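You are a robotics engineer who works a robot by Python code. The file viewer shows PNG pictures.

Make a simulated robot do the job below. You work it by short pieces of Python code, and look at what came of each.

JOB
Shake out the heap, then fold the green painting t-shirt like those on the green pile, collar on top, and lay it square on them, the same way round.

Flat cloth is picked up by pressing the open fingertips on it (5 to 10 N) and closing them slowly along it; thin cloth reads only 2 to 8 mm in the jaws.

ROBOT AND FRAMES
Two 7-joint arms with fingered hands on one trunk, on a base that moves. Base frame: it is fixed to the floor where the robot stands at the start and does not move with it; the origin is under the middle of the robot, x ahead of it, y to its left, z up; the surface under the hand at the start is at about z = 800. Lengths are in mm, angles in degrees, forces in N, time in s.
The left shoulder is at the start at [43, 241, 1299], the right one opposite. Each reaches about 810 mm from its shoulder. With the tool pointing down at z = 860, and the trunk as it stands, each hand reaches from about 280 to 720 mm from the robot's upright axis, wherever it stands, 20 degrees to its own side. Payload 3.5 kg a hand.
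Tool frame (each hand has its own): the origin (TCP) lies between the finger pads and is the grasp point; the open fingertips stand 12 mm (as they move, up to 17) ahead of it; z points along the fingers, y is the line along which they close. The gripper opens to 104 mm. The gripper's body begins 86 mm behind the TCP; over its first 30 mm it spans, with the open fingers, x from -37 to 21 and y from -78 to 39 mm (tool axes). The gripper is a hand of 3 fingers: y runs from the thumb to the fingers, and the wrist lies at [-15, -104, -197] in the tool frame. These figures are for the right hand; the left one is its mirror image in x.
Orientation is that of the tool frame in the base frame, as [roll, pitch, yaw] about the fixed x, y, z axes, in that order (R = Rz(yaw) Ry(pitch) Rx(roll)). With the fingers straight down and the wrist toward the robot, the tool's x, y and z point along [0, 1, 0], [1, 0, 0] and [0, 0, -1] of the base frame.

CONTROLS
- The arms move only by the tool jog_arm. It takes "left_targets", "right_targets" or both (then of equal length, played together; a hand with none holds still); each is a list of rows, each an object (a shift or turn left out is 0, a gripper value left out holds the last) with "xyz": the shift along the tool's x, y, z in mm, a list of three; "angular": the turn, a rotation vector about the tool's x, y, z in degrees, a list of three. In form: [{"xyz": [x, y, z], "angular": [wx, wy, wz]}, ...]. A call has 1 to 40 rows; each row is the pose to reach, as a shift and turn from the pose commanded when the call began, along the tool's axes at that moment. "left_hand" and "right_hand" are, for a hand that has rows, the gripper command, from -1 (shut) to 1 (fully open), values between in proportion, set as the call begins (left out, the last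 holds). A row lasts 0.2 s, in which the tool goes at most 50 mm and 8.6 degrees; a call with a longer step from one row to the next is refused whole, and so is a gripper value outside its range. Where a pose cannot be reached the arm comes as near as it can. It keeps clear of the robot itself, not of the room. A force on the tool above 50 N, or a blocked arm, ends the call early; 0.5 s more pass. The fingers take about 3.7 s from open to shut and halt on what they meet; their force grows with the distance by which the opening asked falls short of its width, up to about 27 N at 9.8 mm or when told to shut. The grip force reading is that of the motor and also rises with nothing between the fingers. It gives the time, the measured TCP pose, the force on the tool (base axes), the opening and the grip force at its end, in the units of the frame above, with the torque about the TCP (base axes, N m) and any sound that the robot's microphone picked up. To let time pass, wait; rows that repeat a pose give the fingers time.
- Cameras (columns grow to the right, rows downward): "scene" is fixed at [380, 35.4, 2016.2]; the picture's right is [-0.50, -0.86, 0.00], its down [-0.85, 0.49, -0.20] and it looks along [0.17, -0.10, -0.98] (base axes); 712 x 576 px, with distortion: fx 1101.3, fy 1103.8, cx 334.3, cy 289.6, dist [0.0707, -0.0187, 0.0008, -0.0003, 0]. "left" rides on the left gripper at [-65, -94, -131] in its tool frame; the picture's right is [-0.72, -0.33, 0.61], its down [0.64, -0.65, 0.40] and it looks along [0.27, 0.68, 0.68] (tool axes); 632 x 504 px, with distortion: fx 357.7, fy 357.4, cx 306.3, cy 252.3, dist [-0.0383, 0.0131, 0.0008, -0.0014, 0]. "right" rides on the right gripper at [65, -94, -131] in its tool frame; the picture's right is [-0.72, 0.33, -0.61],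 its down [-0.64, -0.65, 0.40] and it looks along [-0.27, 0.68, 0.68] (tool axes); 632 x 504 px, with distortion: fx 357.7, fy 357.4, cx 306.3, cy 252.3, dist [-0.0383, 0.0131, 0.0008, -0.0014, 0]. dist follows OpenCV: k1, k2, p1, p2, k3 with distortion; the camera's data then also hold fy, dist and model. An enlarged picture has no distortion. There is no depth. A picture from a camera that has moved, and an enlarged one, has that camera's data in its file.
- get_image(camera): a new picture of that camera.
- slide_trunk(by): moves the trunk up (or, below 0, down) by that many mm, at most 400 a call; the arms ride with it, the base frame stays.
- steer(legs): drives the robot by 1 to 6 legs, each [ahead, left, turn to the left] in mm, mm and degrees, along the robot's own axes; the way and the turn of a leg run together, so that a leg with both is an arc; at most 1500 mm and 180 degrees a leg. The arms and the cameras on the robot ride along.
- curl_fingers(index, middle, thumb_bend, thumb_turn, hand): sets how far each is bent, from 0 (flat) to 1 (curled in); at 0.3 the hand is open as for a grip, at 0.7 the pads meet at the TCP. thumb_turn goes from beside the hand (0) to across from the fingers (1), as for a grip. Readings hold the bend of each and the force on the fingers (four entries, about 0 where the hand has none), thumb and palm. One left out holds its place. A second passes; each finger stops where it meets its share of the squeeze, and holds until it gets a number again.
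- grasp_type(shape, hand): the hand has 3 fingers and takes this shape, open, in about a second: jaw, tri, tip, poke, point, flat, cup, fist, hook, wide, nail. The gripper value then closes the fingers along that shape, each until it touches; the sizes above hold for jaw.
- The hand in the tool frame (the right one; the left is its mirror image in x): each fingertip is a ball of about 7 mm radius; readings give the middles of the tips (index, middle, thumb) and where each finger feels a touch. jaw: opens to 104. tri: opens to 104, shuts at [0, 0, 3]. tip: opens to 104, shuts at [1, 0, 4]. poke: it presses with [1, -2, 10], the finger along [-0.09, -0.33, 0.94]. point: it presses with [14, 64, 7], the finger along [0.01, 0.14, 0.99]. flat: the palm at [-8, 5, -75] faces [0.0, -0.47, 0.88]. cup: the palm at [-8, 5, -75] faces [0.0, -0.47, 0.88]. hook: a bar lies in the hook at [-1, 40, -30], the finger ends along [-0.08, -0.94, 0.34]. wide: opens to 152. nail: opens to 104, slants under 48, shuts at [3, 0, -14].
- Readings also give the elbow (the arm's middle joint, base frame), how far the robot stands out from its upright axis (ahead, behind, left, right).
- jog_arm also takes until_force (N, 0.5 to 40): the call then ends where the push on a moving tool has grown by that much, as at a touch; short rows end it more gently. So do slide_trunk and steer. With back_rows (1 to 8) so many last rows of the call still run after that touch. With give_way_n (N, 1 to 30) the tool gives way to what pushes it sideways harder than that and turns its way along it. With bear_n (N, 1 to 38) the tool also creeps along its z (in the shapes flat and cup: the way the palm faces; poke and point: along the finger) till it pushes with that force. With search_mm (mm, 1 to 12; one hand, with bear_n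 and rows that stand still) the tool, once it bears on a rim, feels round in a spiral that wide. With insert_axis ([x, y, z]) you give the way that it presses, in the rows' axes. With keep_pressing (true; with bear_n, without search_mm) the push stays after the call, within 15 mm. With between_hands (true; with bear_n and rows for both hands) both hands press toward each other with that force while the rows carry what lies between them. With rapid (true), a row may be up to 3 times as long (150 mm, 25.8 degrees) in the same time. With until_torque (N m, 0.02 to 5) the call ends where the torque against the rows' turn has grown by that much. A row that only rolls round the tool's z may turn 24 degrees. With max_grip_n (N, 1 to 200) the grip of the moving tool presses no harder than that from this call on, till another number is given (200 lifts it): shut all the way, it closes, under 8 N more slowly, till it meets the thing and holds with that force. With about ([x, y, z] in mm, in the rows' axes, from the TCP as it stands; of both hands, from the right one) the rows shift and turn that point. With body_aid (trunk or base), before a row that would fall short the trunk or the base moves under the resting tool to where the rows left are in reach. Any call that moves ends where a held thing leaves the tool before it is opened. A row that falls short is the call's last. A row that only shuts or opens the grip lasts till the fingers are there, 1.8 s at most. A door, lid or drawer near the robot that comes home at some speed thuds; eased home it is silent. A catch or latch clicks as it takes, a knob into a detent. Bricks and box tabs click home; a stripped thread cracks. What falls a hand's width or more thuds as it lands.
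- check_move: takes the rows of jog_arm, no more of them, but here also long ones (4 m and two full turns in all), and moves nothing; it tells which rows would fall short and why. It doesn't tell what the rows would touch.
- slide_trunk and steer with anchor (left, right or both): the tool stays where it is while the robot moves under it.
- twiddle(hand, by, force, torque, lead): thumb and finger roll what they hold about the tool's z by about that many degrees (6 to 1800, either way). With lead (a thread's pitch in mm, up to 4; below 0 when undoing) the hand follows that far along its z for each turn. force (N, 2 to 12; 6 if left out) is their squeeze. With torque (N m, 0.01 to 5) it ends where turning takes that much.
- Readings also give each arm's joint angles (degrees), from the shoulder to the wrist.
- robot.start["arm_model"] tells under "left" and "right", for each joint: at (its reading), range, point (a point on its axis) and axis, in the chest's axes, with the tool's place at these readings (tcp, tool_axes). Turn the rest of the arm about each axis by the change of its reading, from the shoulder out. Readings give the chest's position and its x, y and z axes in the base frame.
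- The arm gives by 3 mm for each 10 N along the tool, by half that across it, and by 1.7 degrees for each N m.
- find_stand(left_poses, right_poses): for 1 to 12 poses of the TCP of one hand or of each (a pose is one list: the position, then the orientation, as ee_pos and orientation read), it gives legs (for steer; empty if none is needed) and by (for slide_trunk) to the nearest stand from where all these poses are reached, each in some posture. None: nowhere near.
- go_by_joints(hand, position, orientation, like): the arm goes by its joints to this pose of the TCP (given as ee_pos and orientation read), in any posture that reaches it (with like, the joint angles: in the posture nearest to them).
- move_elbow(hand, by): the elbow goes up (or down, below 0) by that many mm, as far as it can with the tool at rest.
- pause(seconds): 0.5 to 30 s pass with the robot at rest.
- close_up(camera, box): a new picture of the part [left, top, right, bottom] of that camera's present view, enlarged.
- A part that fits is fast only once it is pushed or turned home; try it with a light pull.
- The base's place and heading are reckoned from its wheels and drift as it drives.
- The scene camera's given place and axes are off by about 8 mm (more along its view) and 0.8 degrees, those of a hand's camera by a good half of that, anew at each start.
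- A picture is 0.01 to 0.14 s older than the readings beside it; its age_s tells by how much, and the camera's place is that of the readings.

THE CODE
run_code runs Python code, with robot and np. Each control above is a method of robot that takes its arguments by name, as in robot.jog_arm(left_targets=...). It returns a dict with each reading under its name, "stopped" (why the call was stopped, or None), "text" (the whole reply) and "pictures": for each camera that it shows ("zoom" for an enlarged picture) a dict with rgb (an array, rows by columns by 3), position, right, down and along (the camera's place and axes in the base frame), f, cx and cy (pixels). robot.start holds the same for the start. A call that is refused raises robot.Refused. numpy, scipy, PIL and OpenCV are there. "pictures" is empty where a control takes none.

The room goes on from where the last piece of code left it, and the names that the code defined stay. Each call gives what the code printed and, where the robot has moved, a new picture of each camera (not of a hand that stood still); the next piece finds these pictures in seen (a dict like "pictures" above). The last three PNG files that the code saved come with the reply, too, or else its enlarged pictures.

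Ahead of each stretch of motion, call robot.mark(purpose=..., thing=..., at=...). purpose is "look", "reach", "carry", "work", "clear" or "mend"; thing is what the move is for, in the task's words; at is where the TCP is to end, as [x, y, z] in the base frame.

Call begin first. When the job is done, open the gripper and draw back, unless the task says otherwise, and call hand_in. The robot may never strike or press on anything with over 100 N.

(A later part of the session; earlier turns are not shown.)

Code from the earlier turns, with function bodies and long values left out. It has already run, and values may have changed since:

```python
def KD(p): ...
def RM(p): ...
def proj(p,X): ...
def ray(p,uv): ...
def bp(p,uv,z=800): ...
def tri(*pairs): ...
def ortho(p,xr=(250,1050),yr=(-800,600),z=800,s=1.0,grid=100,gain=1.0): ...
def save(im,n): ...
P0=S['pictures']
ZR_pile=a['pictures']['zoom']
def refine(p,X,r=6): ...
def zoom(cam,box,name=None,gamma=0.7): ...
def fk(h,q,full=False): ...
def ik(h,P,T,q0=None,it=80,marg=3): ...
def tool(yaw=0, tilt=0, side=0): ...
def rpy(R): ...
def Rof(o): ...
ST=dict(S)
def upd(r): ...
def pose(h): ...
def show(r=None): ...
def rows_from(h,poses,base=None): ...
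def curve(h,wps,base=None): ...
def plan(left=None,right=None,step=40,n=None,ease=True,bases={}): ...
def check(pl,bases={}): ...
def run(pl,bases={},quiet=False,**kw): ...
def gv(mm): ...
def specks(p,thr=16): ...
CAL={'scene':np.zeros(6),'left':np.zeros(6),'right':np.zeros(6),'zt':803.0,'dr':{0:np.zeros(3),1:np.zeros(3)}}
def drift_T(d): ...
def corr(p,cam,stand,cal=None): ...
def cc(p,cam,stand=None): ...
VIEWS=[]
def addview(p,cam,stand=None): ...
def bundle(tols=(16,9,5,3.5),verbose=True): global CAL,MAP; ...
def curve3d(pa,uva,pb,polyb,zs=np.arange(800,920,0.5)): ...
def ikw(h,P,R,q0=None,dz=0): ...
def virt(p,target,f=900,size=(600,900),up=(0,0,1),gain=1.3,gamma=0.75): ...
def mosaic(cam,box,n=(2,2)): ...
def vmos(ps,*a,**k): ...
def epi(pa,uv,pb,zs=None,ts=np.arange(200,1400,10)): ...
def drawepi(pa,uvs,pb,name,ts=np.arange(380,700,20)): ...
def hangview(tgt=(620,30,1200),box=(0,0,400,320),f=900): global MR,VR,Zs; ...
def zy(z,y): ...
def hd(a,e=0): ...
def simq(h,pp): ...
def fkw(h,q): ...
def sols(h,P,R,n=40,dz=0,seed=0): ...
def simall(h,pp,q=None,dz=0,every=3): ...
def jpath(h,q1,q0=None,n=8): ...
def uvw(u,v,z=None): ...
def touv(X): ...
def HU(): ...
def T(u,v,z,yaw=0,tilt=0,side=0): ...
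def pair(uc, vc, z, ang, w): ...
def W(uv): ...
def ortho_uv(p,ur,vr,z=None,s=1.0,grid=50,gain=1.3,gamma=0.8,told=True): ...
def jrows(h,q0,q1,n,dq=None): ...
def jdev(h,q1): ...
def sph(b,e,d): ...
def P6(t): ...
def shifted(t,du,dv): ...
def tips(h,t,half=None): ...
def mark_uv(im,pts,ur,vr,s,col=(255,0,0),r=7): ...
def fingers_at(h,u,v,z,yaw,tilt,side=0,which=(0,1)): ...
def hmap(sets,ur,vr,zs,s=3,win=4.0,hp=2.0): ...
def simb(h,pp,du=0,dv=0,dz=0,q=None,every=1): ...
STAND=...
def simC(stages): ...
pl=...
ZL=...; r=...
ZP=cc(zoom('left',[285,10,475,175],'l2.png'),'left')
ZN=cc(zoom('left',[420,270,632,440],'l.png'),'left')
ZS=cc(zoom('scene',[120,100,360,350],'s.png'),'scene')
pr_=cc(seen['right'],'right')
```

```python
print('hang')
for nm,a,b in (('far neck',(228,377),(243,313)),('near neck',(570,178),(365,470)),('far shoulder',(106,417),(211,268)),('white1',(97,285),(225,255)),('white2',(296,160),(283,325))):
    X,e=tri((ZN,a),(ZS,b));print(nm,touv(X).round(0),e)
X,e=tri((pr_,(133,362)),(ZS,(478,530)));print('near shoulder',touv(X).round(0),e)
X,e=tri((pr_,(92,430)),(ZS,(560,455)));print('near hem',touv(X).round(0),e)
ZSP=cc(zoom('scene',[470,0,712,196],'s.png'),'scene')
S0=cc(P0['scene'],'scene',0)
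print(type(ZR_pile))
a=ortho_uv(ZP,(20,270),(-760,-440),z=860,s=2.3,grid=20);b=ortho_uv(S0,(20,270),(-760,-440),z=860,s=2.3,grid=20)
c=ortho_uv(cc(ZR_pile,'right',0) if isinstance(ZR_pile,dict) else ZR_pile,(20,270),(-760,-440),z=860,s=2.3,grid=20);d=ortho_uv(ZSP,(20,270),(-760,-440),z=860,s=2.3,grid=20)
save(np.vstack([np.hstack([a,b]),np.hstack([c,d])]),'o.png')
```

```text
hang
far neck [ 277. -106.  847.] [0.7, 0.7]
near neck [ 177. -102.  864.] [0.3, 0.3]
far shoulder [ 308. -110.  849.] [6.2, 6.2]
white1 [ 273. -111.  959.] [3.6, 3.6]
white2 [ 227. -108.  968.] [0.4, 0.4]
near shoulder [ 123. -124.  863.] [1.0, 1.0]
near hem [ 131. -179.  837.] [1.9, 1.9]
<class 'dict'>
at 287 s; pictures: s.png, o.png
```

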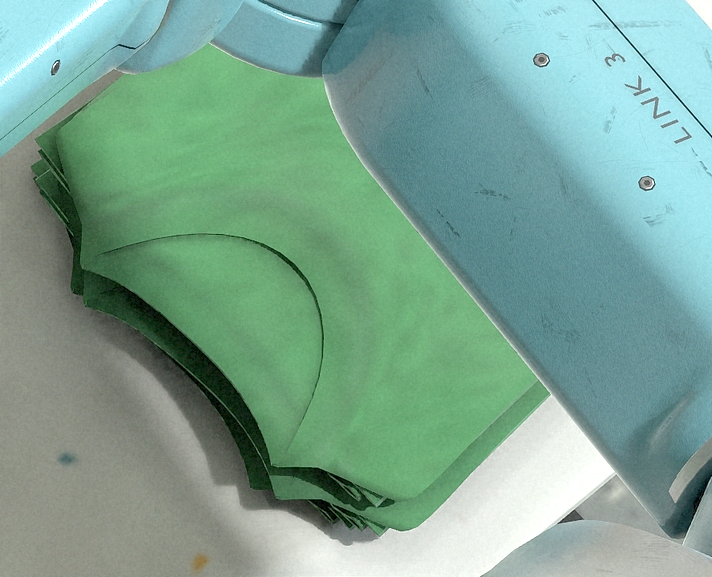

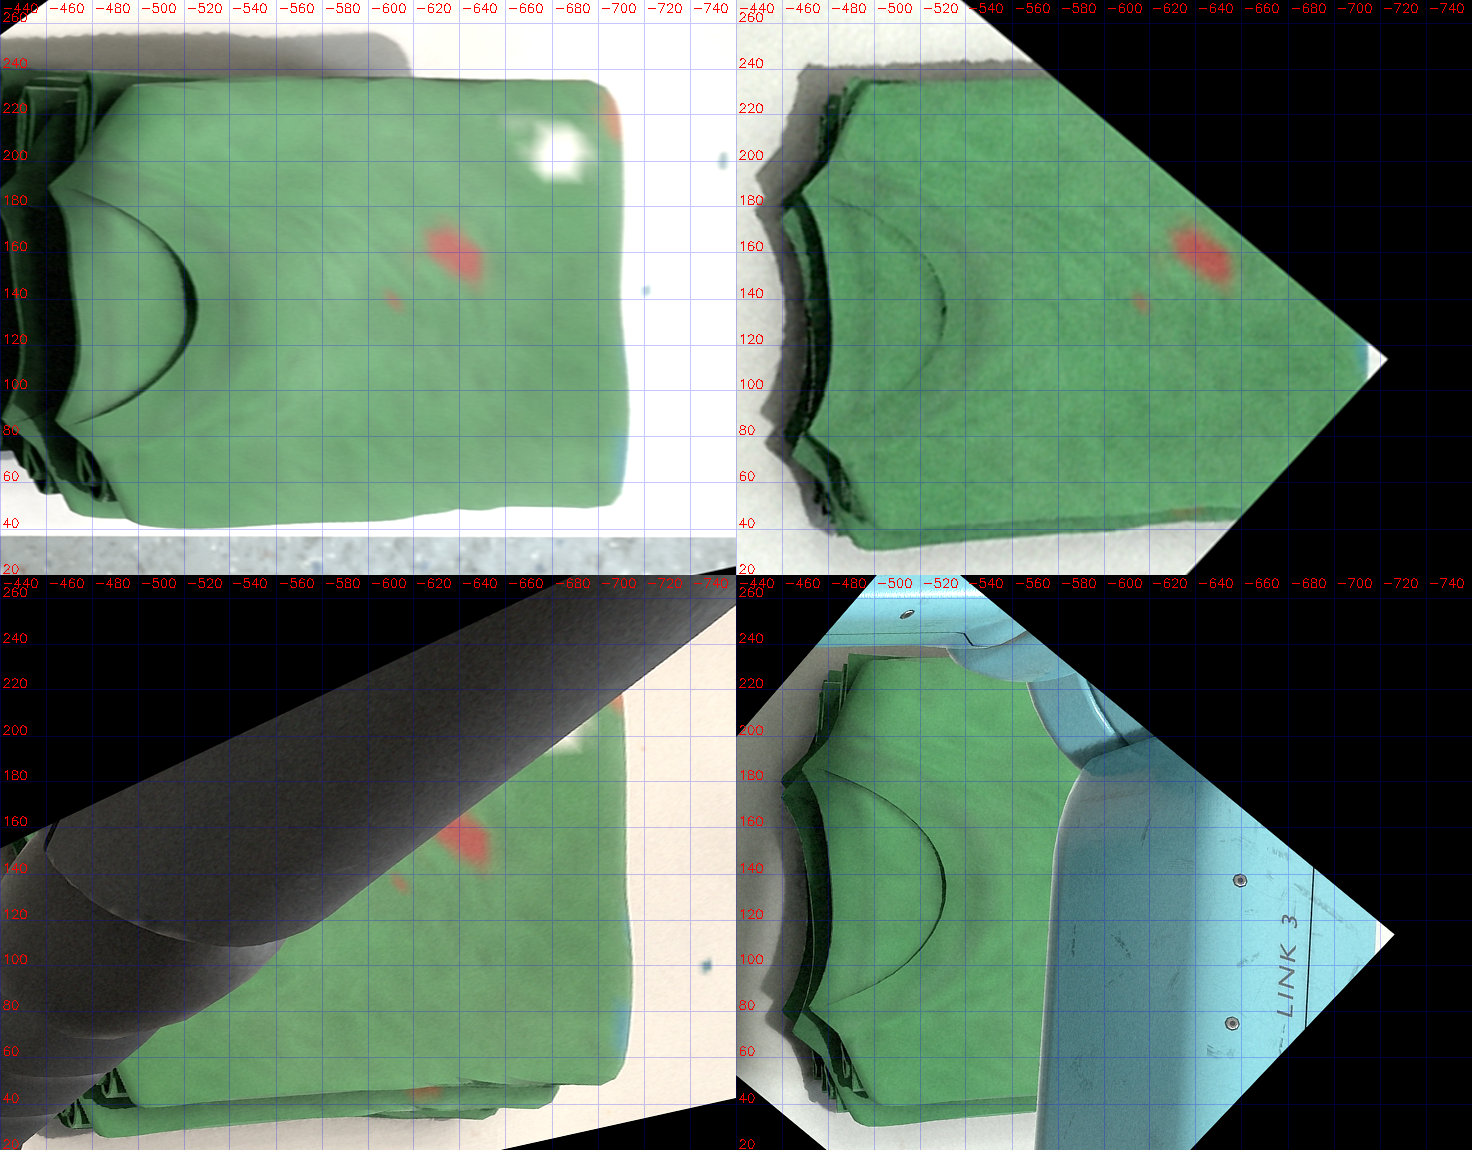

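```python
simC([(150,-135,1160,0,0,0,0),(150,-135,1160,0,0,-110,0),(64,-470,1160,0,-86,-445,0),(64,-500,1090,3,-86,-445,0),(65,-570,1035,14,-86,-445,0),(66,-645,965,27,-86,-445,0),(66,-700,890,38,-86,-445,0)])
print();simC([(150,-135,1160,0,20,-125,0),(64,-470,1160,0,-66,-460,0),(64,-500,1090,3,-66,-460,0),(65,-570,1035,14,-66,-460,0),(66,-645,965,27,-66,-460,0),(66,-700,890,40,-66,-460,0),(66,-730,890,30,-66,-460,0)])
print(ST['stands out'])
p=cc(seen['left'],'left')
# floor in front of the pile, and the things on the wooden table
for uv in ((300,0),(335,15),(255,105),(232,73),(250,48),(215,15),(200,55)): print(uv,touv(bp(p,uv,835)).round(0))
ims=[]
for v_ in VIEWS:
    q=cc(v_['p'],v_['cam'],v_['stand']);X=uvw(-250,-800,0);uv=proj(q,X[None])[0]
    if 0<uv[0]<q['rgb'].shape[1] and 0<uv[1]<504 and (X-q['position'])@q['along']>0: print(v_['cam'],v_['stand'],uv.round(0));ims.append(q)
save(ortho_uv(cc(P0['scene'],'scene',0),(-700,200),(-1300,-200),z=0,s=0.6,grid=100),'o.png')
```

```text
(150, -135, 1160, 0, 0, 0, 0)
   0 [150, -135, 1160] [95, 12, -59, 110, 94, -82, 8] 0.3 elb [172, -482, 1217] wr [165, -240, 1356]
   0 [302, -135, 1160] [98, 29, -64, 85, 108, -85, -30] 0.3 elb [154, 161, 1232] wr [316, -30, 1356]
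(150, -135, 1160, 0, 0, -110, 0)
   0 [150, -135, 1160] [99, -6, -65, 90, 88, -78, 7] 0.1 elb [168, -492, 1238] wr [165, -239, 1356]
   0 [302, -135, 1160] [96, 43, -60, 86, 113, -92, -40] 0.0 elb [117, 114, 1223] wr [317, -30, 1356]
(64, -470, 1160, 0, -86, -445, 0)
   0 [64, -470, 1160] [99, -6, -65, 90, 88, -78, 7] 0.1 elb [82, -827, 1238] wr [79, -574, 1356]
   0 [216, -470, 1160] [96, 42, -60, 86, 113, -92, -40] 0.0 elb [32, -221, 1223] wr [231, -365, 1356]
(64, -500, 1090, 3, -86, -445, 0)
   0 [64, -500, 1090] [89, 3, -70, 104, 81, -71, 8] 0.0 elb [87, -876, 1182] wr [78, -614, 1280]
   0 [216, -500, 1090] [90, 41, -64, 91, 106, -84, -38] 0.2 elb [37, -228, 1195] wr [230, -406, 1291]
(65, -570, 1035, 14, -86, -445, 0)
   0 [65, -570, 1035] [74, 24, -69, 121, 76, -59, 1] 0.3 elb [55, -984, 1112] wr [79, -718, 1200]
   0 [217, -570, 1035] [91, 27, -74, 88, 95, -83, -29] 0.0 elb [72, -294, 1191] wr [232, -516, 1251]
(66, -645, 965, 27, -86, -445, 0)
   0 [66, -645, 965] [55, 45, -68, 124, 89, -39, -31] 0.3 elb [-34, -1081, 1067] wr [80, -827, 1093]
   0 [218, -645, 965] [90, 7, -84, 72, 86, -83, -25] 0.2 elb [92, -399, 1179] wr [232, -640, 1187]
(66, -700, 890, 38, -86, -445, 0)
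   0 [66, -700, 890] [33, 50, -57, 111, 123, -39, -82] 0.0 elb [-108, -1102, 1031] wr [81, -903, 980]
   0 [218, -700, 890] [85, -16, -93, 41, 81, -83, -32] 0.3 elb [64, -519, 1153] wr [232, -738, 1109]

(150, -135, 1160, 0, 20, -125, 0)
   0 [150, -135, 1160] [99, -10, -64, 91, 86, -79, 10] 0.5 elb [185, -491, 1236] wr [164, -239, 1356]
   0 [302, -135, 1160] [95, 47, -60, 91, 115, -91, -39] 0.1 elb [121, 117, 1221] wr [316, -30, 1356]
(64, -470, 1160, 0, -66, -460, 0)
   0 [64, -470, 1160] [99, -10, -64, 91, 86, -79, 10] 0.0 elb [99, -826, 1236] wr [78, -573, 1356]
   0 [216, -470, 1160] [95, 47, -60, 91, 115, -91, -39] 0.0 elb [35, -217, 1222] wr [230, -365, 1356]
(64, -500, 1090, 3, -66, -460, 0)
   0 [64, -500, 1090] [89, 0, -70, 105, 78, -72, 12] 0.0 elb [106, -873, 1180] wr [79, -614, 1280]
   0 [216, -500, 1090] [89, 46, -64, 97, 108, -84, -37] 0.2 elb [41, -224, 1195] wr [231, -406, 1291]
(65, -570, 1035, 14, -66, -460, 0)
   0 [65, -570, 1035] [74, 21, -70, 123, 72, -60, 6] 0.3 elb [78, -983, 1109] wr [80, -718, 1200]
   0 [217, -570, 1035] [90, 31, -74, 95, 96, -83, -27] 0.0 elb [83, -287, 1189] wr [231, -516, 1251]
(66, -645, 965, 27, -66, -460, 0)
   0 [66, -645, 965] [56, 44, -71, 128, 81, -37, -23] 0.3 elb [-9, -1090, 1065] wr [80, -826, 1093]
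   0 [218, -645, 965] [89, 11, -84, 81, 86, -83, -20] 0.1 elb [109, -390, 1177] wr [232, -641, 1187]
(66, -700, 890, 40, -66, -460, 0)
   0 [66, -700, 890] [32, 51, -60, 114, 124, -35, -84] 0.3 elb [-93, -1117, 1028] wr [81, -906, 973]
   0 [218, -700, 890] [85, -11, -94, 53, 80, -85, -24] 0.1 elb [93, -507, 1151] wr [232, -746, 1107]
(66, -730, 890, 30, -66, -460, 0)
   0 [66, -730, 890] [41, 57, -67, 119, 113, -34, -69] 0.1 elb [-81, -1139, 1065] wr [80, -918, 1008]
   0 [218, -730, 890] [84, -9, -90, 56, 81, -78, -24] 0.0 elb [96, -496, 1146] wr [233, -738, 1112]
[550.0, 240.0, 460.0, 350.0]
(300, 0) [   55. -1159.   835.]
(335, 15) [  51. -918.  835.]
(255, 105) [ 322. -898.  835.]
(232, 73) [  328. -1174.   835.]
(250, 48) [  241. -1202.   835.]
(215, 15) [  259. -1809.   835.]
(200, 55) [  397. -1579.   835.]
left 4 [441.  34.]
at 287 s; pictures: o.png
```

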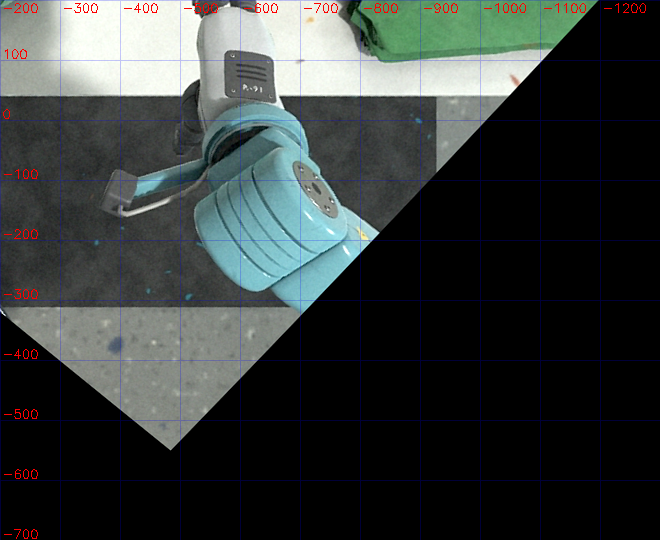

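```python
pl=plan(left=[T(302,-134,1158,-90,0)],right=[T(150,-134,1158,90,0)],step=30)
r=check(pl)
if 'every row' in r['text']:
    r=run(pl)
    r=upd(robot.steer(legs=[[8,-130,0]],anchor='both'));print(r['stopped']);show()
    if not r['stopped']:
        r=upd(robot.steer(legs=[[-86,-312,0]]));print(r['stopped']);show()
    STAND+=1; CAL['dr'][STAND]=CAL['dr'][STAND-1].copy()
    r=upd(robot.pause(seconds=0.5))
    for c in ('left','right'):
        p=robot.get_image(camera=c)['pictures'][c];addview(p,c)
    bundle((12,6,4,3))
    print(touv(pose('left')[0]),touv(pose('right')[0]),touv([*ST['robot x, y, heading'][:2],0]))
```

```text
every row is in reach
left fingertips at the last pose, as now bent (base frame): [[742.0, 3.0, 1154.0], [761.0, 7.0, 1154.0], [746.0, 20.0, 1154.0]]
right fingertips at the last pose, as now bent (base frame): [[593.0, -23.0, 1154.0], [606.0, -18.0, 1153.0], [602.0, -36.0, 1154.0]]
left at [ 748.1    5.5 1158.4] err [ 0.1 -0.   0.4] rot err 0.3 F [-0.6, 0.4, 0.2] open 0.0 grip 27.1 q [98.7, 29.0, -65.2, 84.4, 108.9, -84.4, -30.4]
right at [ 598.9  -23.3 1158.4] err [0.1 0.4 0.4] rot err 0.3 F [-0.4, -0.3, -0.4] open 0.0 grip 26.9 q [94.3, 12.1, -59.3, 109.5, 93.3, -82.2, 7.3]
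t 288.4 stopped None []
None
left [746.5, 4.9, 1157.6] [-179.8, 0.0, 11.1] F [-0.5, 0.2, 0.3] open 0.0 grip 27.6 q [94.8, 45.8, -59.4, 87.3, 114.0, -92.8, -41.6] elb [515.0, 204.0, 1221.0]
right [597.6, -24.7, 1157.5] [179.7, 0.0, -168.6] F [0.1, -0.4, -0.8] open 0.0 grip 27.3 q [99.6, -9.9, -65.7, 87.4, 87.1, -76.9, 7.2] elb [689.0, -375.0, 1241.0]
t 291.9 stopped None base [311.4, -282.8, 10.8] chest [352.9, -273.0, 1217.2] [-311.0, 443.0]
None
left [718.1, -310.7, 1158.1] [-179.8, 0.0, 11.4] F [-0.1, 0.6, -0.1] open 0.0 grip 26.7 q [94.8, 45.8, -59.4, 87.3, 113.9, -92.8, -41.6] elb [485.0, -112.0, 1222.0]
right [569.5, -341.3, 1157.9] [179.7, 0.0, -168.2] F [0.5, -0.2, -0.5] open 0.0 grip 26.9 q [99.6, -9.9, -65.7, 87.4, 87.1, -76.9, 7.2] elb [664.0, -690.0, 1241.0]
t 294.5 stopped None base [286.0, -596.9, 10.9] chest [326.3, -591.0, 1217.2] [-311.0, 443.0]
obs 488 pts 102 rms 0.42 [('s', 53), ('s', 46), ('l', 34), ('l', 36), ('r', 41), ('r', 45), ('l', 21), ('s', 33), ('s', 34), ('r', 8), ('s', 20), ('l', 2), ('r', 7), ('r', 15), ('l', 13), ('l', 12), ('r', 9), ('l', 25), ('r', 10), ('l', 9), ('r', 15)]
{'scene': array([ 3.47,  1.08, -2.55, -0.41,  0.14,  0.67]), 'left': array([ 2.04,  1.02,  5.17, -0.02, -0.53,  0.29]), 'right': array([ 0.05,  2.08,  0.67,  0.22, -0.24, -0.11]), 'zt': np.float64(802.04), 'dr': {0: array([0., 0., 0.]), 1: array([-1.51, -0.23, -0.28]), 2: array([-1.51, -0.23, -0.43]), 3: array([-1. , -0.1, -0.6]), 4: array([-0.74,  1.85, -1.  ]), 5: array([ 3.75,  1.57, -1.47])}}
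[ 212.9560424  -444.02939559 1157.8       ] [  61.25829975 -444.09922157 1157.7       ] [-267.97208902 -638.19906988    0.        ]
at 296 s; pictures: scene, right, left
```

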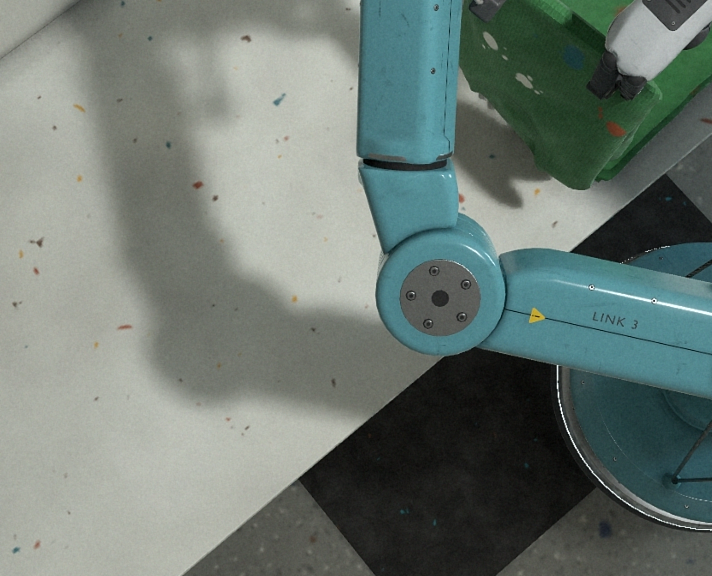

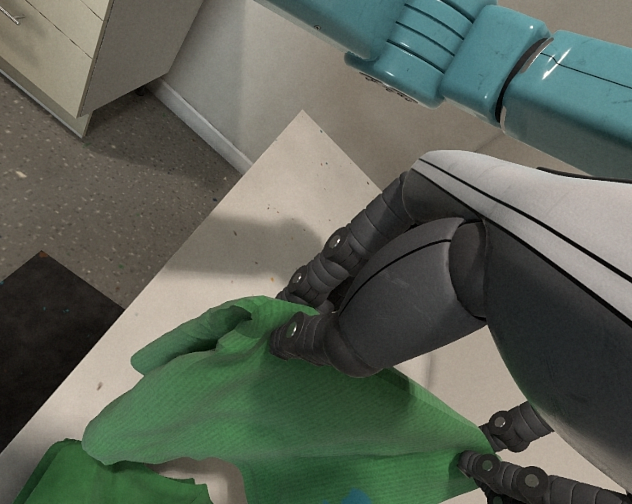

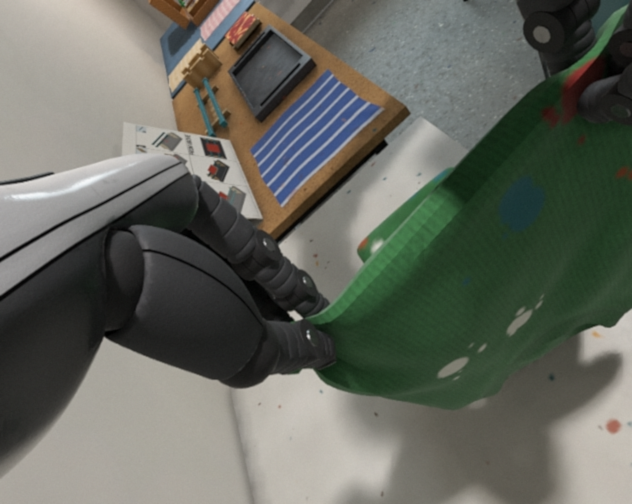

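```python
ZS=cc(zoom('scene',[440,0,690,202],'s.png'),'scene')
ZN=cc(zoom('left',[420,270,632,440],'l.png'),'left')
ZR=cc(zoom('right',[50,280,330,504],'r.png'),'right')
```

```text
at 299 s; pictures: s.png, l.png, r.png
```

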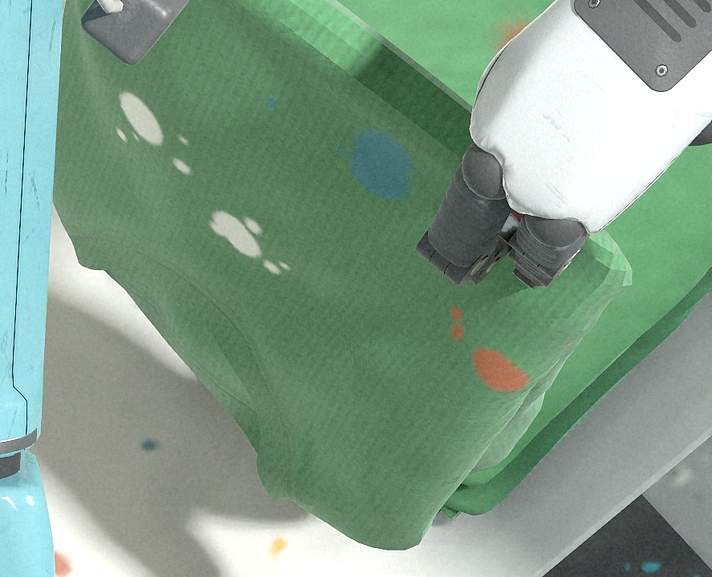

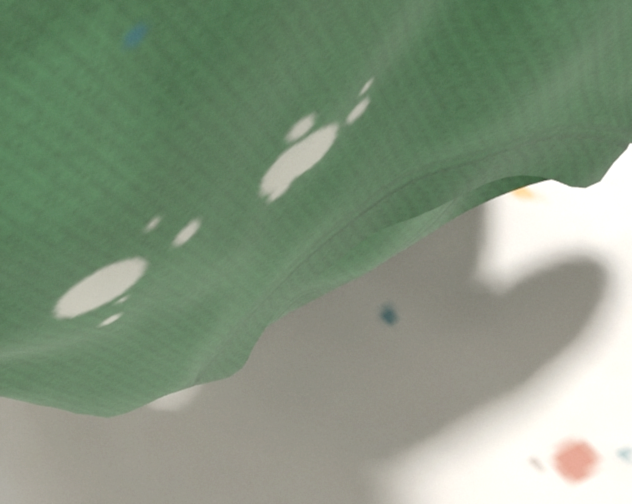

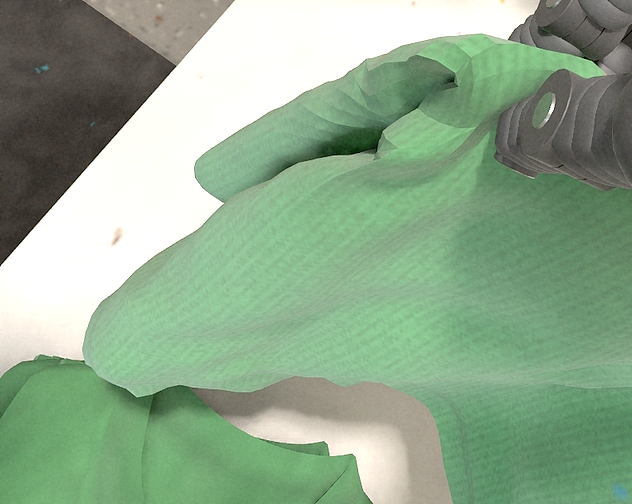

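```python
for nm,a,b in (('far neck',(238,372),(80,267)),('near neck',(590,186),(272,497)),('white1',(100,288),(141,118)),('white2',(298,162),(236,233)),('blue dot',(135,37),(272,103)),('neck front',(425,178),(232,322))):
    X,e=tri((ZN,a),(ZS,b));print(nm,touv(X).round(0),e)
X,e=tri((ZR,(197,165)),(ZS,(415,547)));print('near shoulder',touv(X).round(0),e)
X,e=tri((ZR,(86,355)),(ZS,(485,470)));print('near hem',touv(X).round(0),e)
for z in (900,920,940): print(z,[touv(bp(ZR,uv,z)).round(0).tolist() for uv in ((86,355),(137,394),(300,378),(435,420),(443,500))])
print('pile check',[touv(bp(ZR,uv,z)).round(0).tolist() for uv,z in (((357,455),858),((150,398),858))])
pl_=cc(seen['left'],'left');print('apex',[touv(bp(pl_,(450,175),z)).round(0).tolist() for z in (1150,1160,1170)])
X,e=tri((pl_,(521,205)),(ZS,(380,163)));print('blue',touv(X).round(0),e)
print(touv(bp(ZS,(279,545),803)),touv(bp(ZN,(522,192),803)),touv(bp(ZS,(150,445),803)),touv(bp(ZN,(389,314),803)))
```

```text
far neck [ 188. -419.  927.] [1.7, 1.7]
near neck [  81. -417.  915.] [0.9, 0.9]
white1 [ 184. -419. 1063.] [0.3, 0.3]
white2 [ 138. -423. 1046.] [0.2, 0.2]
blue dot [ 147. -427. 1127.] [0.4, 0.4]
neck front [ 121. -414. 1017.] [1.5, 1.5]
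near shoulder [  31. -432.  951.] [1.0, 1.0]
near hem [  44. -495.  893.] [4.2, 4.2]
900 [[48.0, -496.0, 900.0], [73.0, -498.0, 900.0], [129.0, -466.0, 900.0], [199.0, -452.0, 900.0], [219.0, -478.0, 900.0]]
920 [[45.0, -498.0, 920.0], [69.0, -501.0, 920.0], [122.0, -470.0, 920.0], [189.0, -457.0, 920.0], [207.0, -481.0, 920.0]]
940 [[43.0, -500.0, 940.0], [65.0, -503.0, 940.0], [116.0, -473.0, 940.0], [178.0, -461.0, 940.0], [196.0, -484.0, 940.0]]
pile check [[188.0, -473.0, 858.0], [87.0, -493.0, 858.0]]
apex [[121.0, -462.0, 1150.0], [123.0, -454.0, 1160.0], [125.0, -446.0, 1170.0]]
blue [ 110. -435. 1138.] [0.5, 0.5]
[  77.37583685 -445.95149245  803.        ] [  77.6350194  -445.21858315  803.        ] [ 141.75115155 -433.77493008  803.        ] [ 141.50828967 -434.06342949  803.        ]
at 299 s; pictures: none, as the robot has not moved
```

```python
def both(lst): return dict(left=[T(u+152,v,z,-90,-l) for u,v,z,l in lst],right=[T(u,v,z,90,l) for u,v,z,l in lst])
pl=plan(**both([(62,-430,1114,8),(62,-441,1095,11),(62,-500,1075,15),(63,-545,1050,19)]),step=15)
r=check(pl);print(len(pl['left']))
if 'every row' in r['text']:
    r=run(pl)
    ZS=cc(zoom('scene',[440,0,690,202],'s.png'),'scene')
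```

```text
every row is in reach
left fingertips at the last pose, as now bent (base frame): [[734.0, -409.0, 1046.0], [753.0, -405.0, 1046.0], [738.0, -394.0, 1051.0]]
right fingertips at the last pose, as now bent (base frame): [[585.0, -437.0, 1047.0], [598.0, -433.0, 1047.0], [595.0, -450.0, 1042.0]]
14
left at [ 740.6 -408.9 1050. ] err [0.1 0.3 0. ] rot err 0.2 F [-1.4, 0.5, 0.9] open 0.0 grip 27.3 q [92.1, 27.5, -72.8, 89.5, 94.1, -89.0, -27.5]
right at [ 591.6 -439.6 1050. ] err [0.1 0.1 0. ] rot err 0.2 F [-0.1, 0.0, 0.4] open 0.0 grip 27.4 q [87.0, 25.2, -82.6, 121.1, 78.4, -41.5, 6.9]
t 302.4 stopped None []
at 302 s; pictures: scene, right, left, s.png
```

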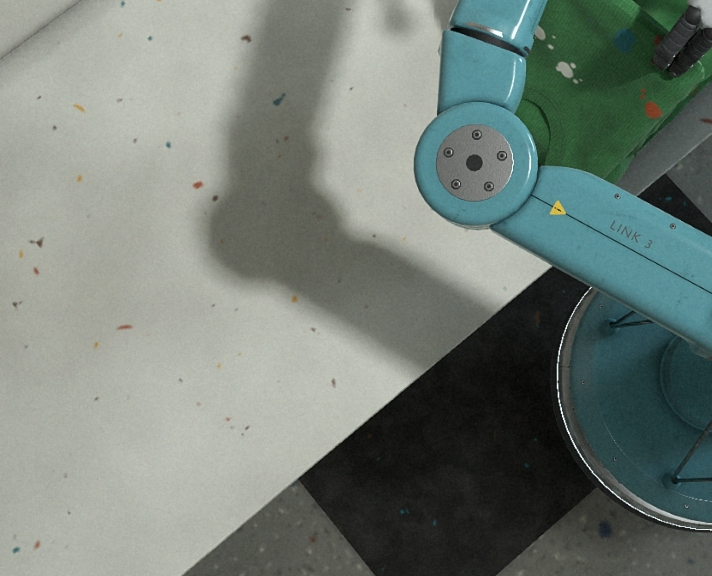

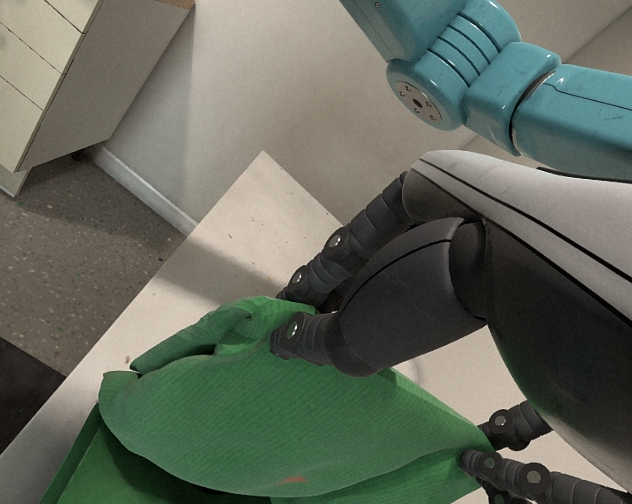

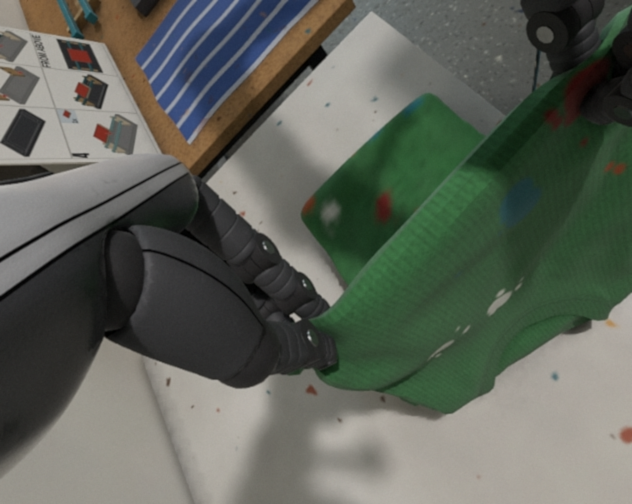

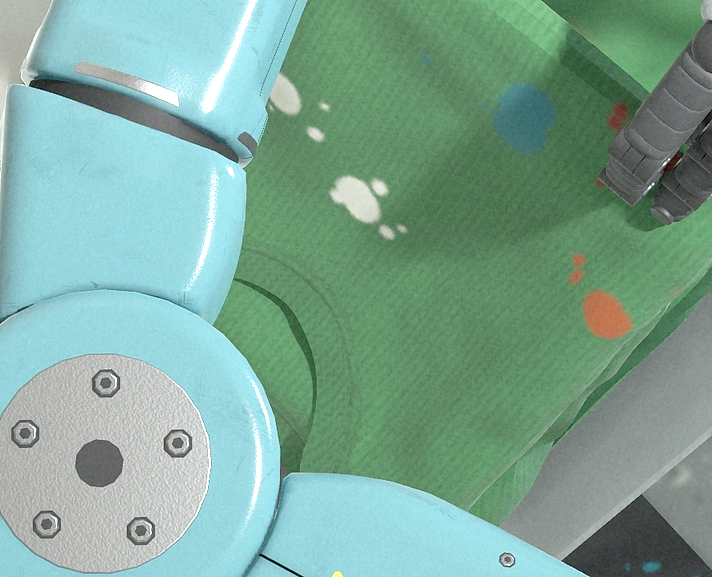

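```python
ZR=cc(zoom('right',[20,280,320,504],'r.png'),'right');ZN=cc(zoom('left',[380,250,632,450],'l.png'),'left')
pl_=cc(seen['left'],'left');pr_=cc(seen['right'],'right')
for z in (840,855,870): print(z,[touv(bp(pl_,uv,z)).round(0).tolist() for uv in ((492,389),(602,320),(450,412))],[touv(bp(pr_,uv,z)).round(0).tolist() for uv in ((105,373),(135,370),(100,415),(150,462))])
for uv in ((305,215),(428,93)): print(touv(bp(pl_,uv,850)).round(0))
```

```text
840 [[189.0, -457.0, 840.0], [87.0, -456.0, 840.0], [231.0, -459.0, 840.0]] [[24.0, -484.0, 840.0], [43.0, -467.0, 840.0], [40.0, -516.0, 840.0], [93.0, -527.0, 840.0]]
855 [[188.0, -459.0, 855.0], [90.0, -458.0, 855.0], [228.0, -461.0, 855.0]] [[23.0, -494.0, 855.0], [41.0, -478.0, 855.0], [38.0, -524.0, 855.0], [89.0, -535.0, 855.0]]
870 [[186.0, -460.0, 870.0], [93.0, -460.0, 870.0], [225.0, -462.0, 870.0]] [[21.0, -503.0, 870.0], [39.0, -488.0, 870.0], [36.0, -531.0, 870.0], [84.0, -542.0, 870.0]]
[ 233. -705.  850.]
[  50. -715.  850.]
at 302 s; pictures: r.png, l.png
```

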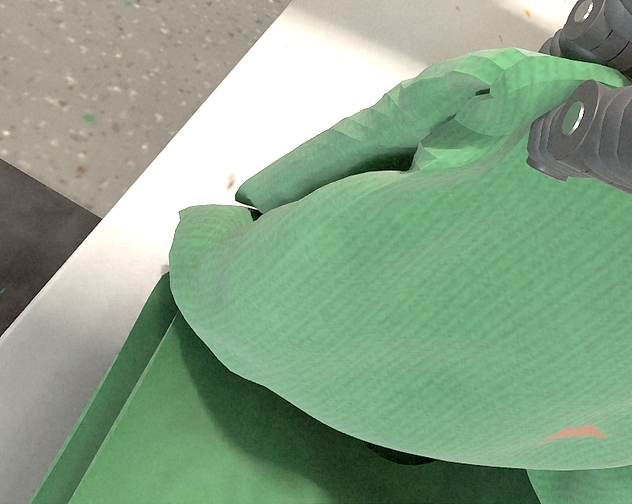

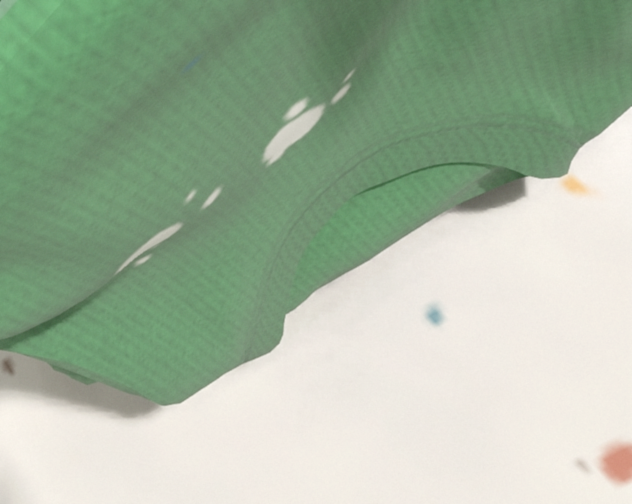

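```python
pl=plan(**both([(64,-585,1025,23),(65,-643,975,30),(66,-686,925,36)]),step=17)
r=check(pl);print(len(pl['left']))
if 'every row' in r['text']:
    r=run(pl)
    MS=[cc(zoom('scene',[440,0,712,220]),'scene')];ML=mosaic('left',[250,0,632,504],(2,2))
    a=ortho_uv(MS,(0,280),(-760,-420),z=885,s=2.2,grid=20);b=ortho_uv(ML,(0,280),(-760,-420),z=885,s=2.2,grid=20);save(np.hstack([a,b]),'o.png')
```

```text
every row is in reach
left fingertips at the last pose, as now bent (base frame): [[765.0, -545.0, 921.0], [784.0, -542.0, 921.0], [770.0, -532.0, 930.0]]
right fingertips at the last pose, as now bent (base frame): [[616.0, -574.0, 923.0], [629.0, -568.0, 924.0], [626.0, -585.0, 914.0]]
13
left at [ 771.3 -546.1  924.3] err [-0.4  0.6 -0.7] rot err 0.2 F [-1.8, 0.4, 1.6] open 0.0 grip 26.7 q [86.8, -9.7, -88.1, 53.2, 80.2, -86.0, -26.7]
right at [ 623.1 -577.3  924.9] err [ 0.3 -0.1 -0.1] rot err 0.4 F [-0.5, -0.2, 0.7] open 0.0 grip 27.3 q [47.8, 54.9, -71.0, 118.3, 123.6, -30.6, -74.4]
t 305.7 stopped None []
at 307 s; pictures: scene, right, left, o.png
```

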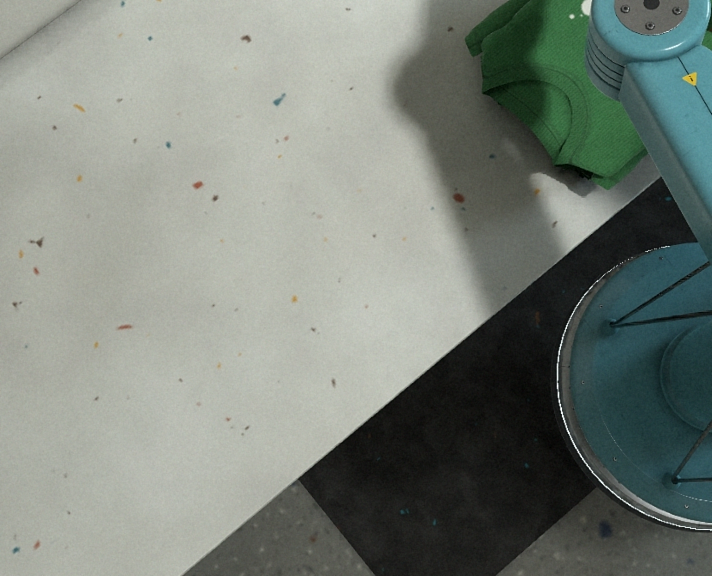

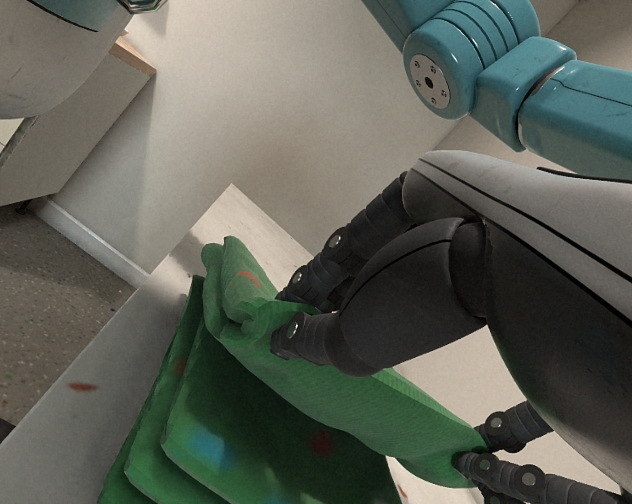

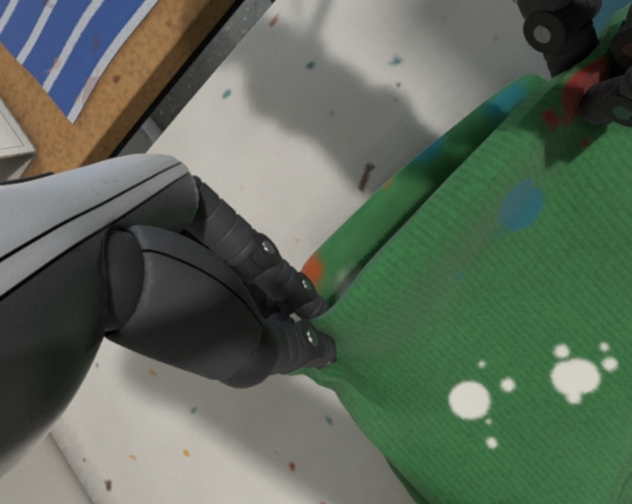

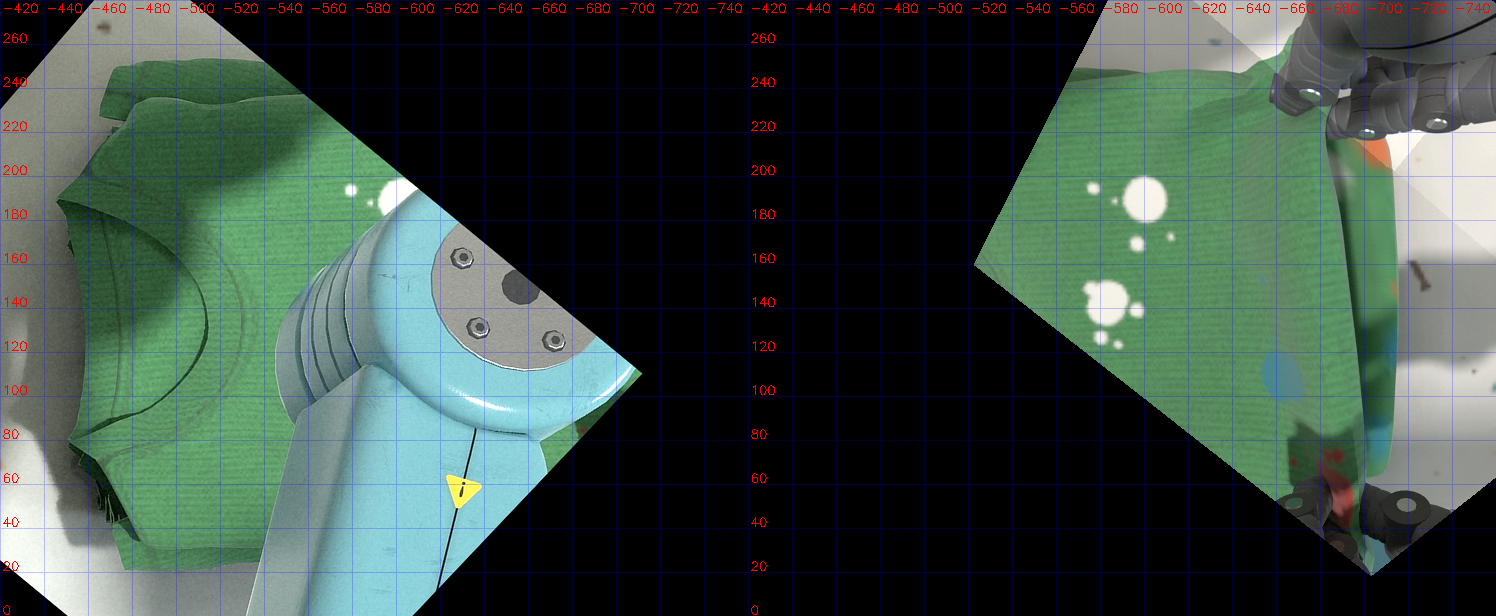

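```python
pl=plan(**both([(65,-703,905,38),(64,-711,889,39)]),step=9)
r=check(pl);print(len(pl['left']))
simb('right',pl['right'][-1:]);simb('left',pl['left'][-1:])
if 'every row' in r['text']:
    r=run(pl)
    MS=[cc(zoom('scene',[440,0,712,220]),'scene')];ML=mosaic('left',[250,0,632,504],(2,2))
    a=ortho_uv(MS,(0,280),(-760,-420),z=880,s=2.2,grid=20);b=ortho_uv(ML,(0,280),(-760,-420),z=880,s=2.2,grid=20);save(np.hstack([a,b]),'o.png')
```

```text
every row is in reach
left fingertips at the last pose, as now bent (base frame): [[768.0, -571.0, 886.0], [787.0, -567.0, 886.0], [773.0, -558.0, 895.0]]
right fingertips at the last pose, as now bent (base frame): [[619.0, -599.0, 887.0], [632.0, -593.0, 888.0], [628.0, -609.0, 877.0]]
6
   0 [64, -711, 889] [37, 55, -64, 111, 134, -37, -92] 0.1 elb [-103, -1114, 1052] wr [79, -916, 976]
   0 [216, -711, 889] [83, -20, -90, 37, 77, -84, -32] 2.6 elb [58, -532, 1149] wr [228, -750, 1108]
left at [ 774.2 -571.7  889.6] err [-0.5 -0.1  0.6] rot err 0.4 F [-1.8, 0.7, 1.3] open 0.0 grip 27.1 q [83.3, -22.2, -90.2, 32.6, 78.0, -84.1, -33.7]
right at [ 625.4 -601.4  889.3] err [-0.4  0.7  0.3] rot err 0.4 F [-0.4, 0.0, 1.8] open 0.0 grip 26.8 q [36.1, 54.9, -63.2, 111.3, 133.3, -36.9, -91.1]
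t 310.3 stopped None []
at 310 s; pictures: scene, right, left, o.png
```

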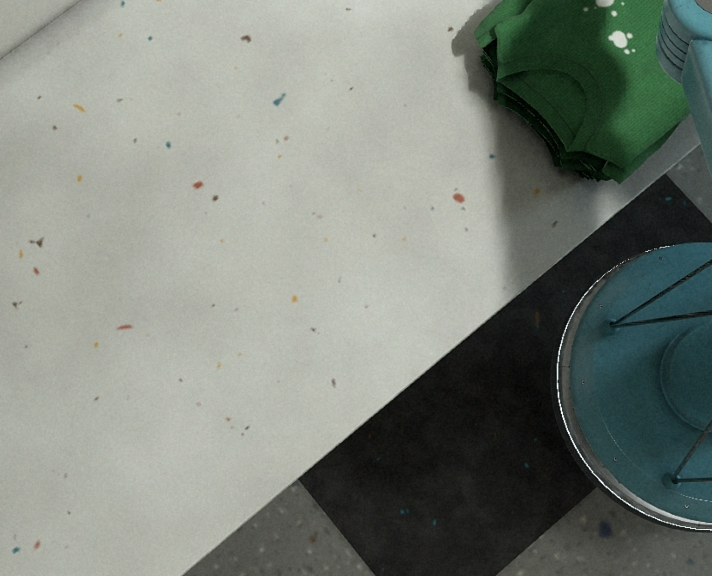

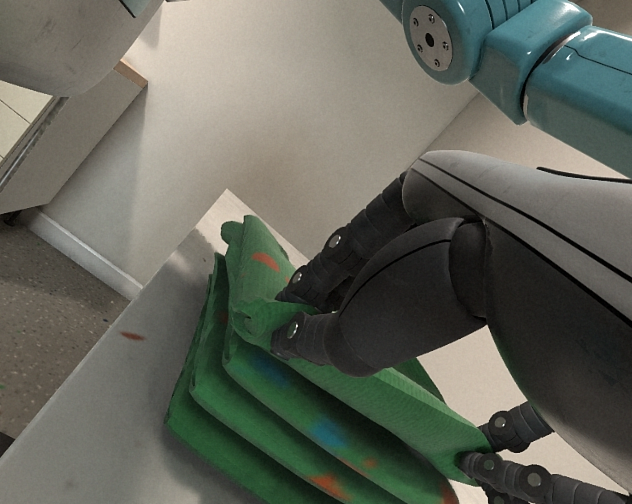

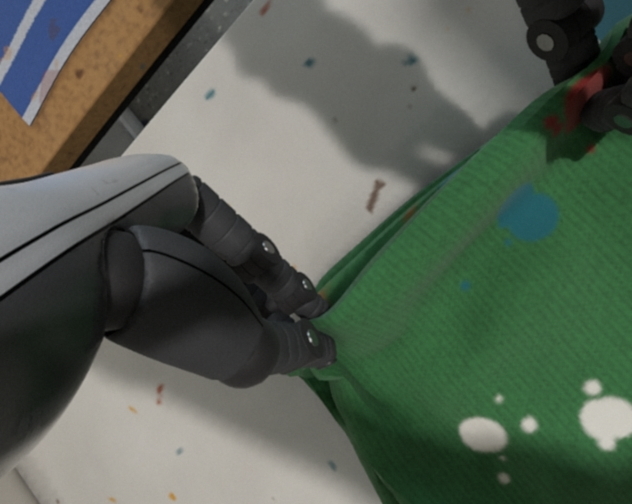

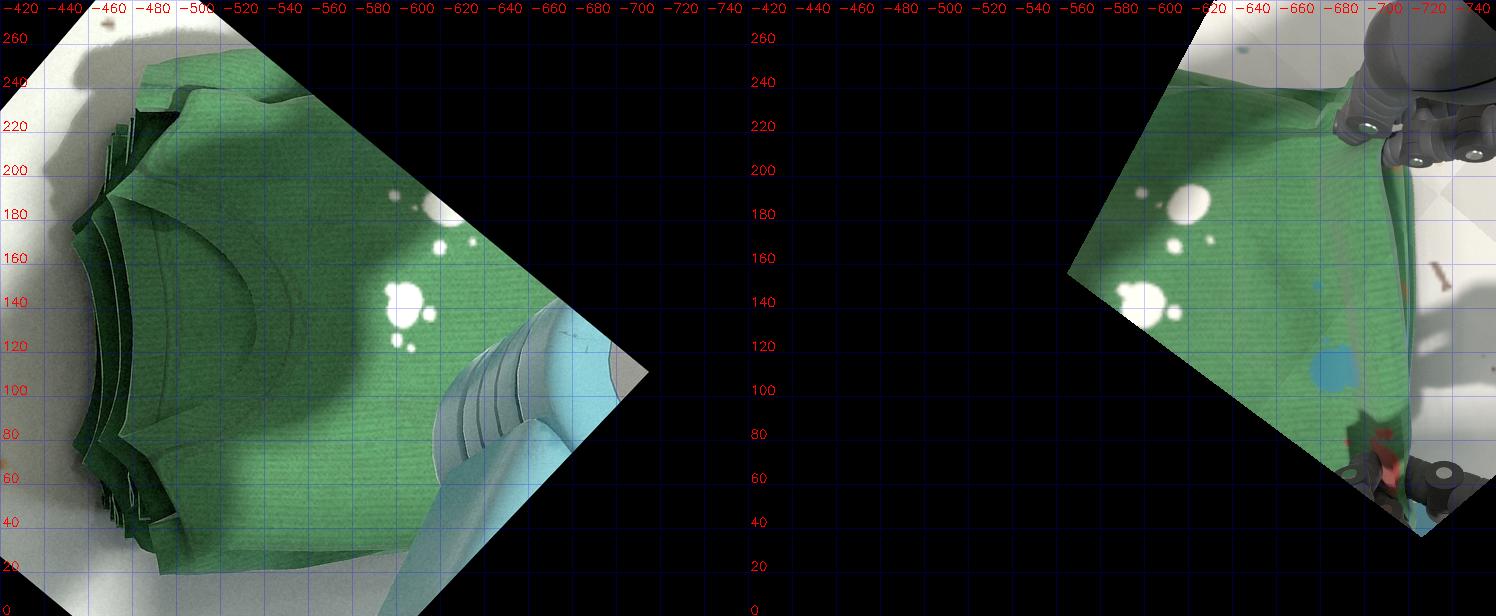

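```python
robot.mark(purpose='clear',thing='folded green t-shirt on the pile',at=list(uvw(64,-740,940)))
r=upd(robot.jog_arm(left_targets=[{}]*5,right_targets=[{}]*5,left_hand=gv(22),right_hand=gv(22)))
pl=plan(left=[T(216,-726,893,-90,-29),T(216,-738,910,-90,-19),T(216,-738,945,-90,-8)],right=[T(64,-728,892,90,33),T(64,-742,910,90,25),T(64,-742,945,90,14)],step=16)
r=check(pl)
if 'every row' in r['text']:
    r=run(pl)
    MS=[cc(zoom('scene',[440,0,712,220]),'scene')];MR=mosaic('right',[100,150,560,504],(2,2))
    a=ortho_uv(MS,(0,280),(-760,-420),z=880,s=2.2,grid=20);b=ortho_uv(MR,(0,280),(-760,-420),z=880,s=2.2,grid=20);save(np.hstack([a,b]),'o.png')
```

```text
every row is in reach
left fingertips at the last pose, as now bent (base frame): [[778.0, -616.0, 938.0], [795.0, -613.0, 938.0], [777.0, -579.0, 944.0]]
right fingertips at the last pose, as now bent (base frame): [[623.0, -616.0, 945.0], [640.0, -612.0, 945.0], [634.0, -645.0, 939.0]]
left at [ 780.8 -597.4  944.7] err [ 0.6  0.7 -0.3] rot err 0.3 F [-0.6, 0.6, 0.1] open 24.1 grip 0.1 q [81.6, 1.6, -78.1, 68.0, 84.7, -68.4, -27.8]
right at [ 632.6 -633.5  944.5] err [ 0.6 -1.  -0.5] rot err 0.2 F [-0.5, -0.8, -0.5] open 22.4 grip 0.0 q [65.7, 61.2, -77.0, 127.9, 98.4, -43.0, -38.5]
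t 315.5 stopped None []
at 316 s; pictures: scene, right, left, o.png
```

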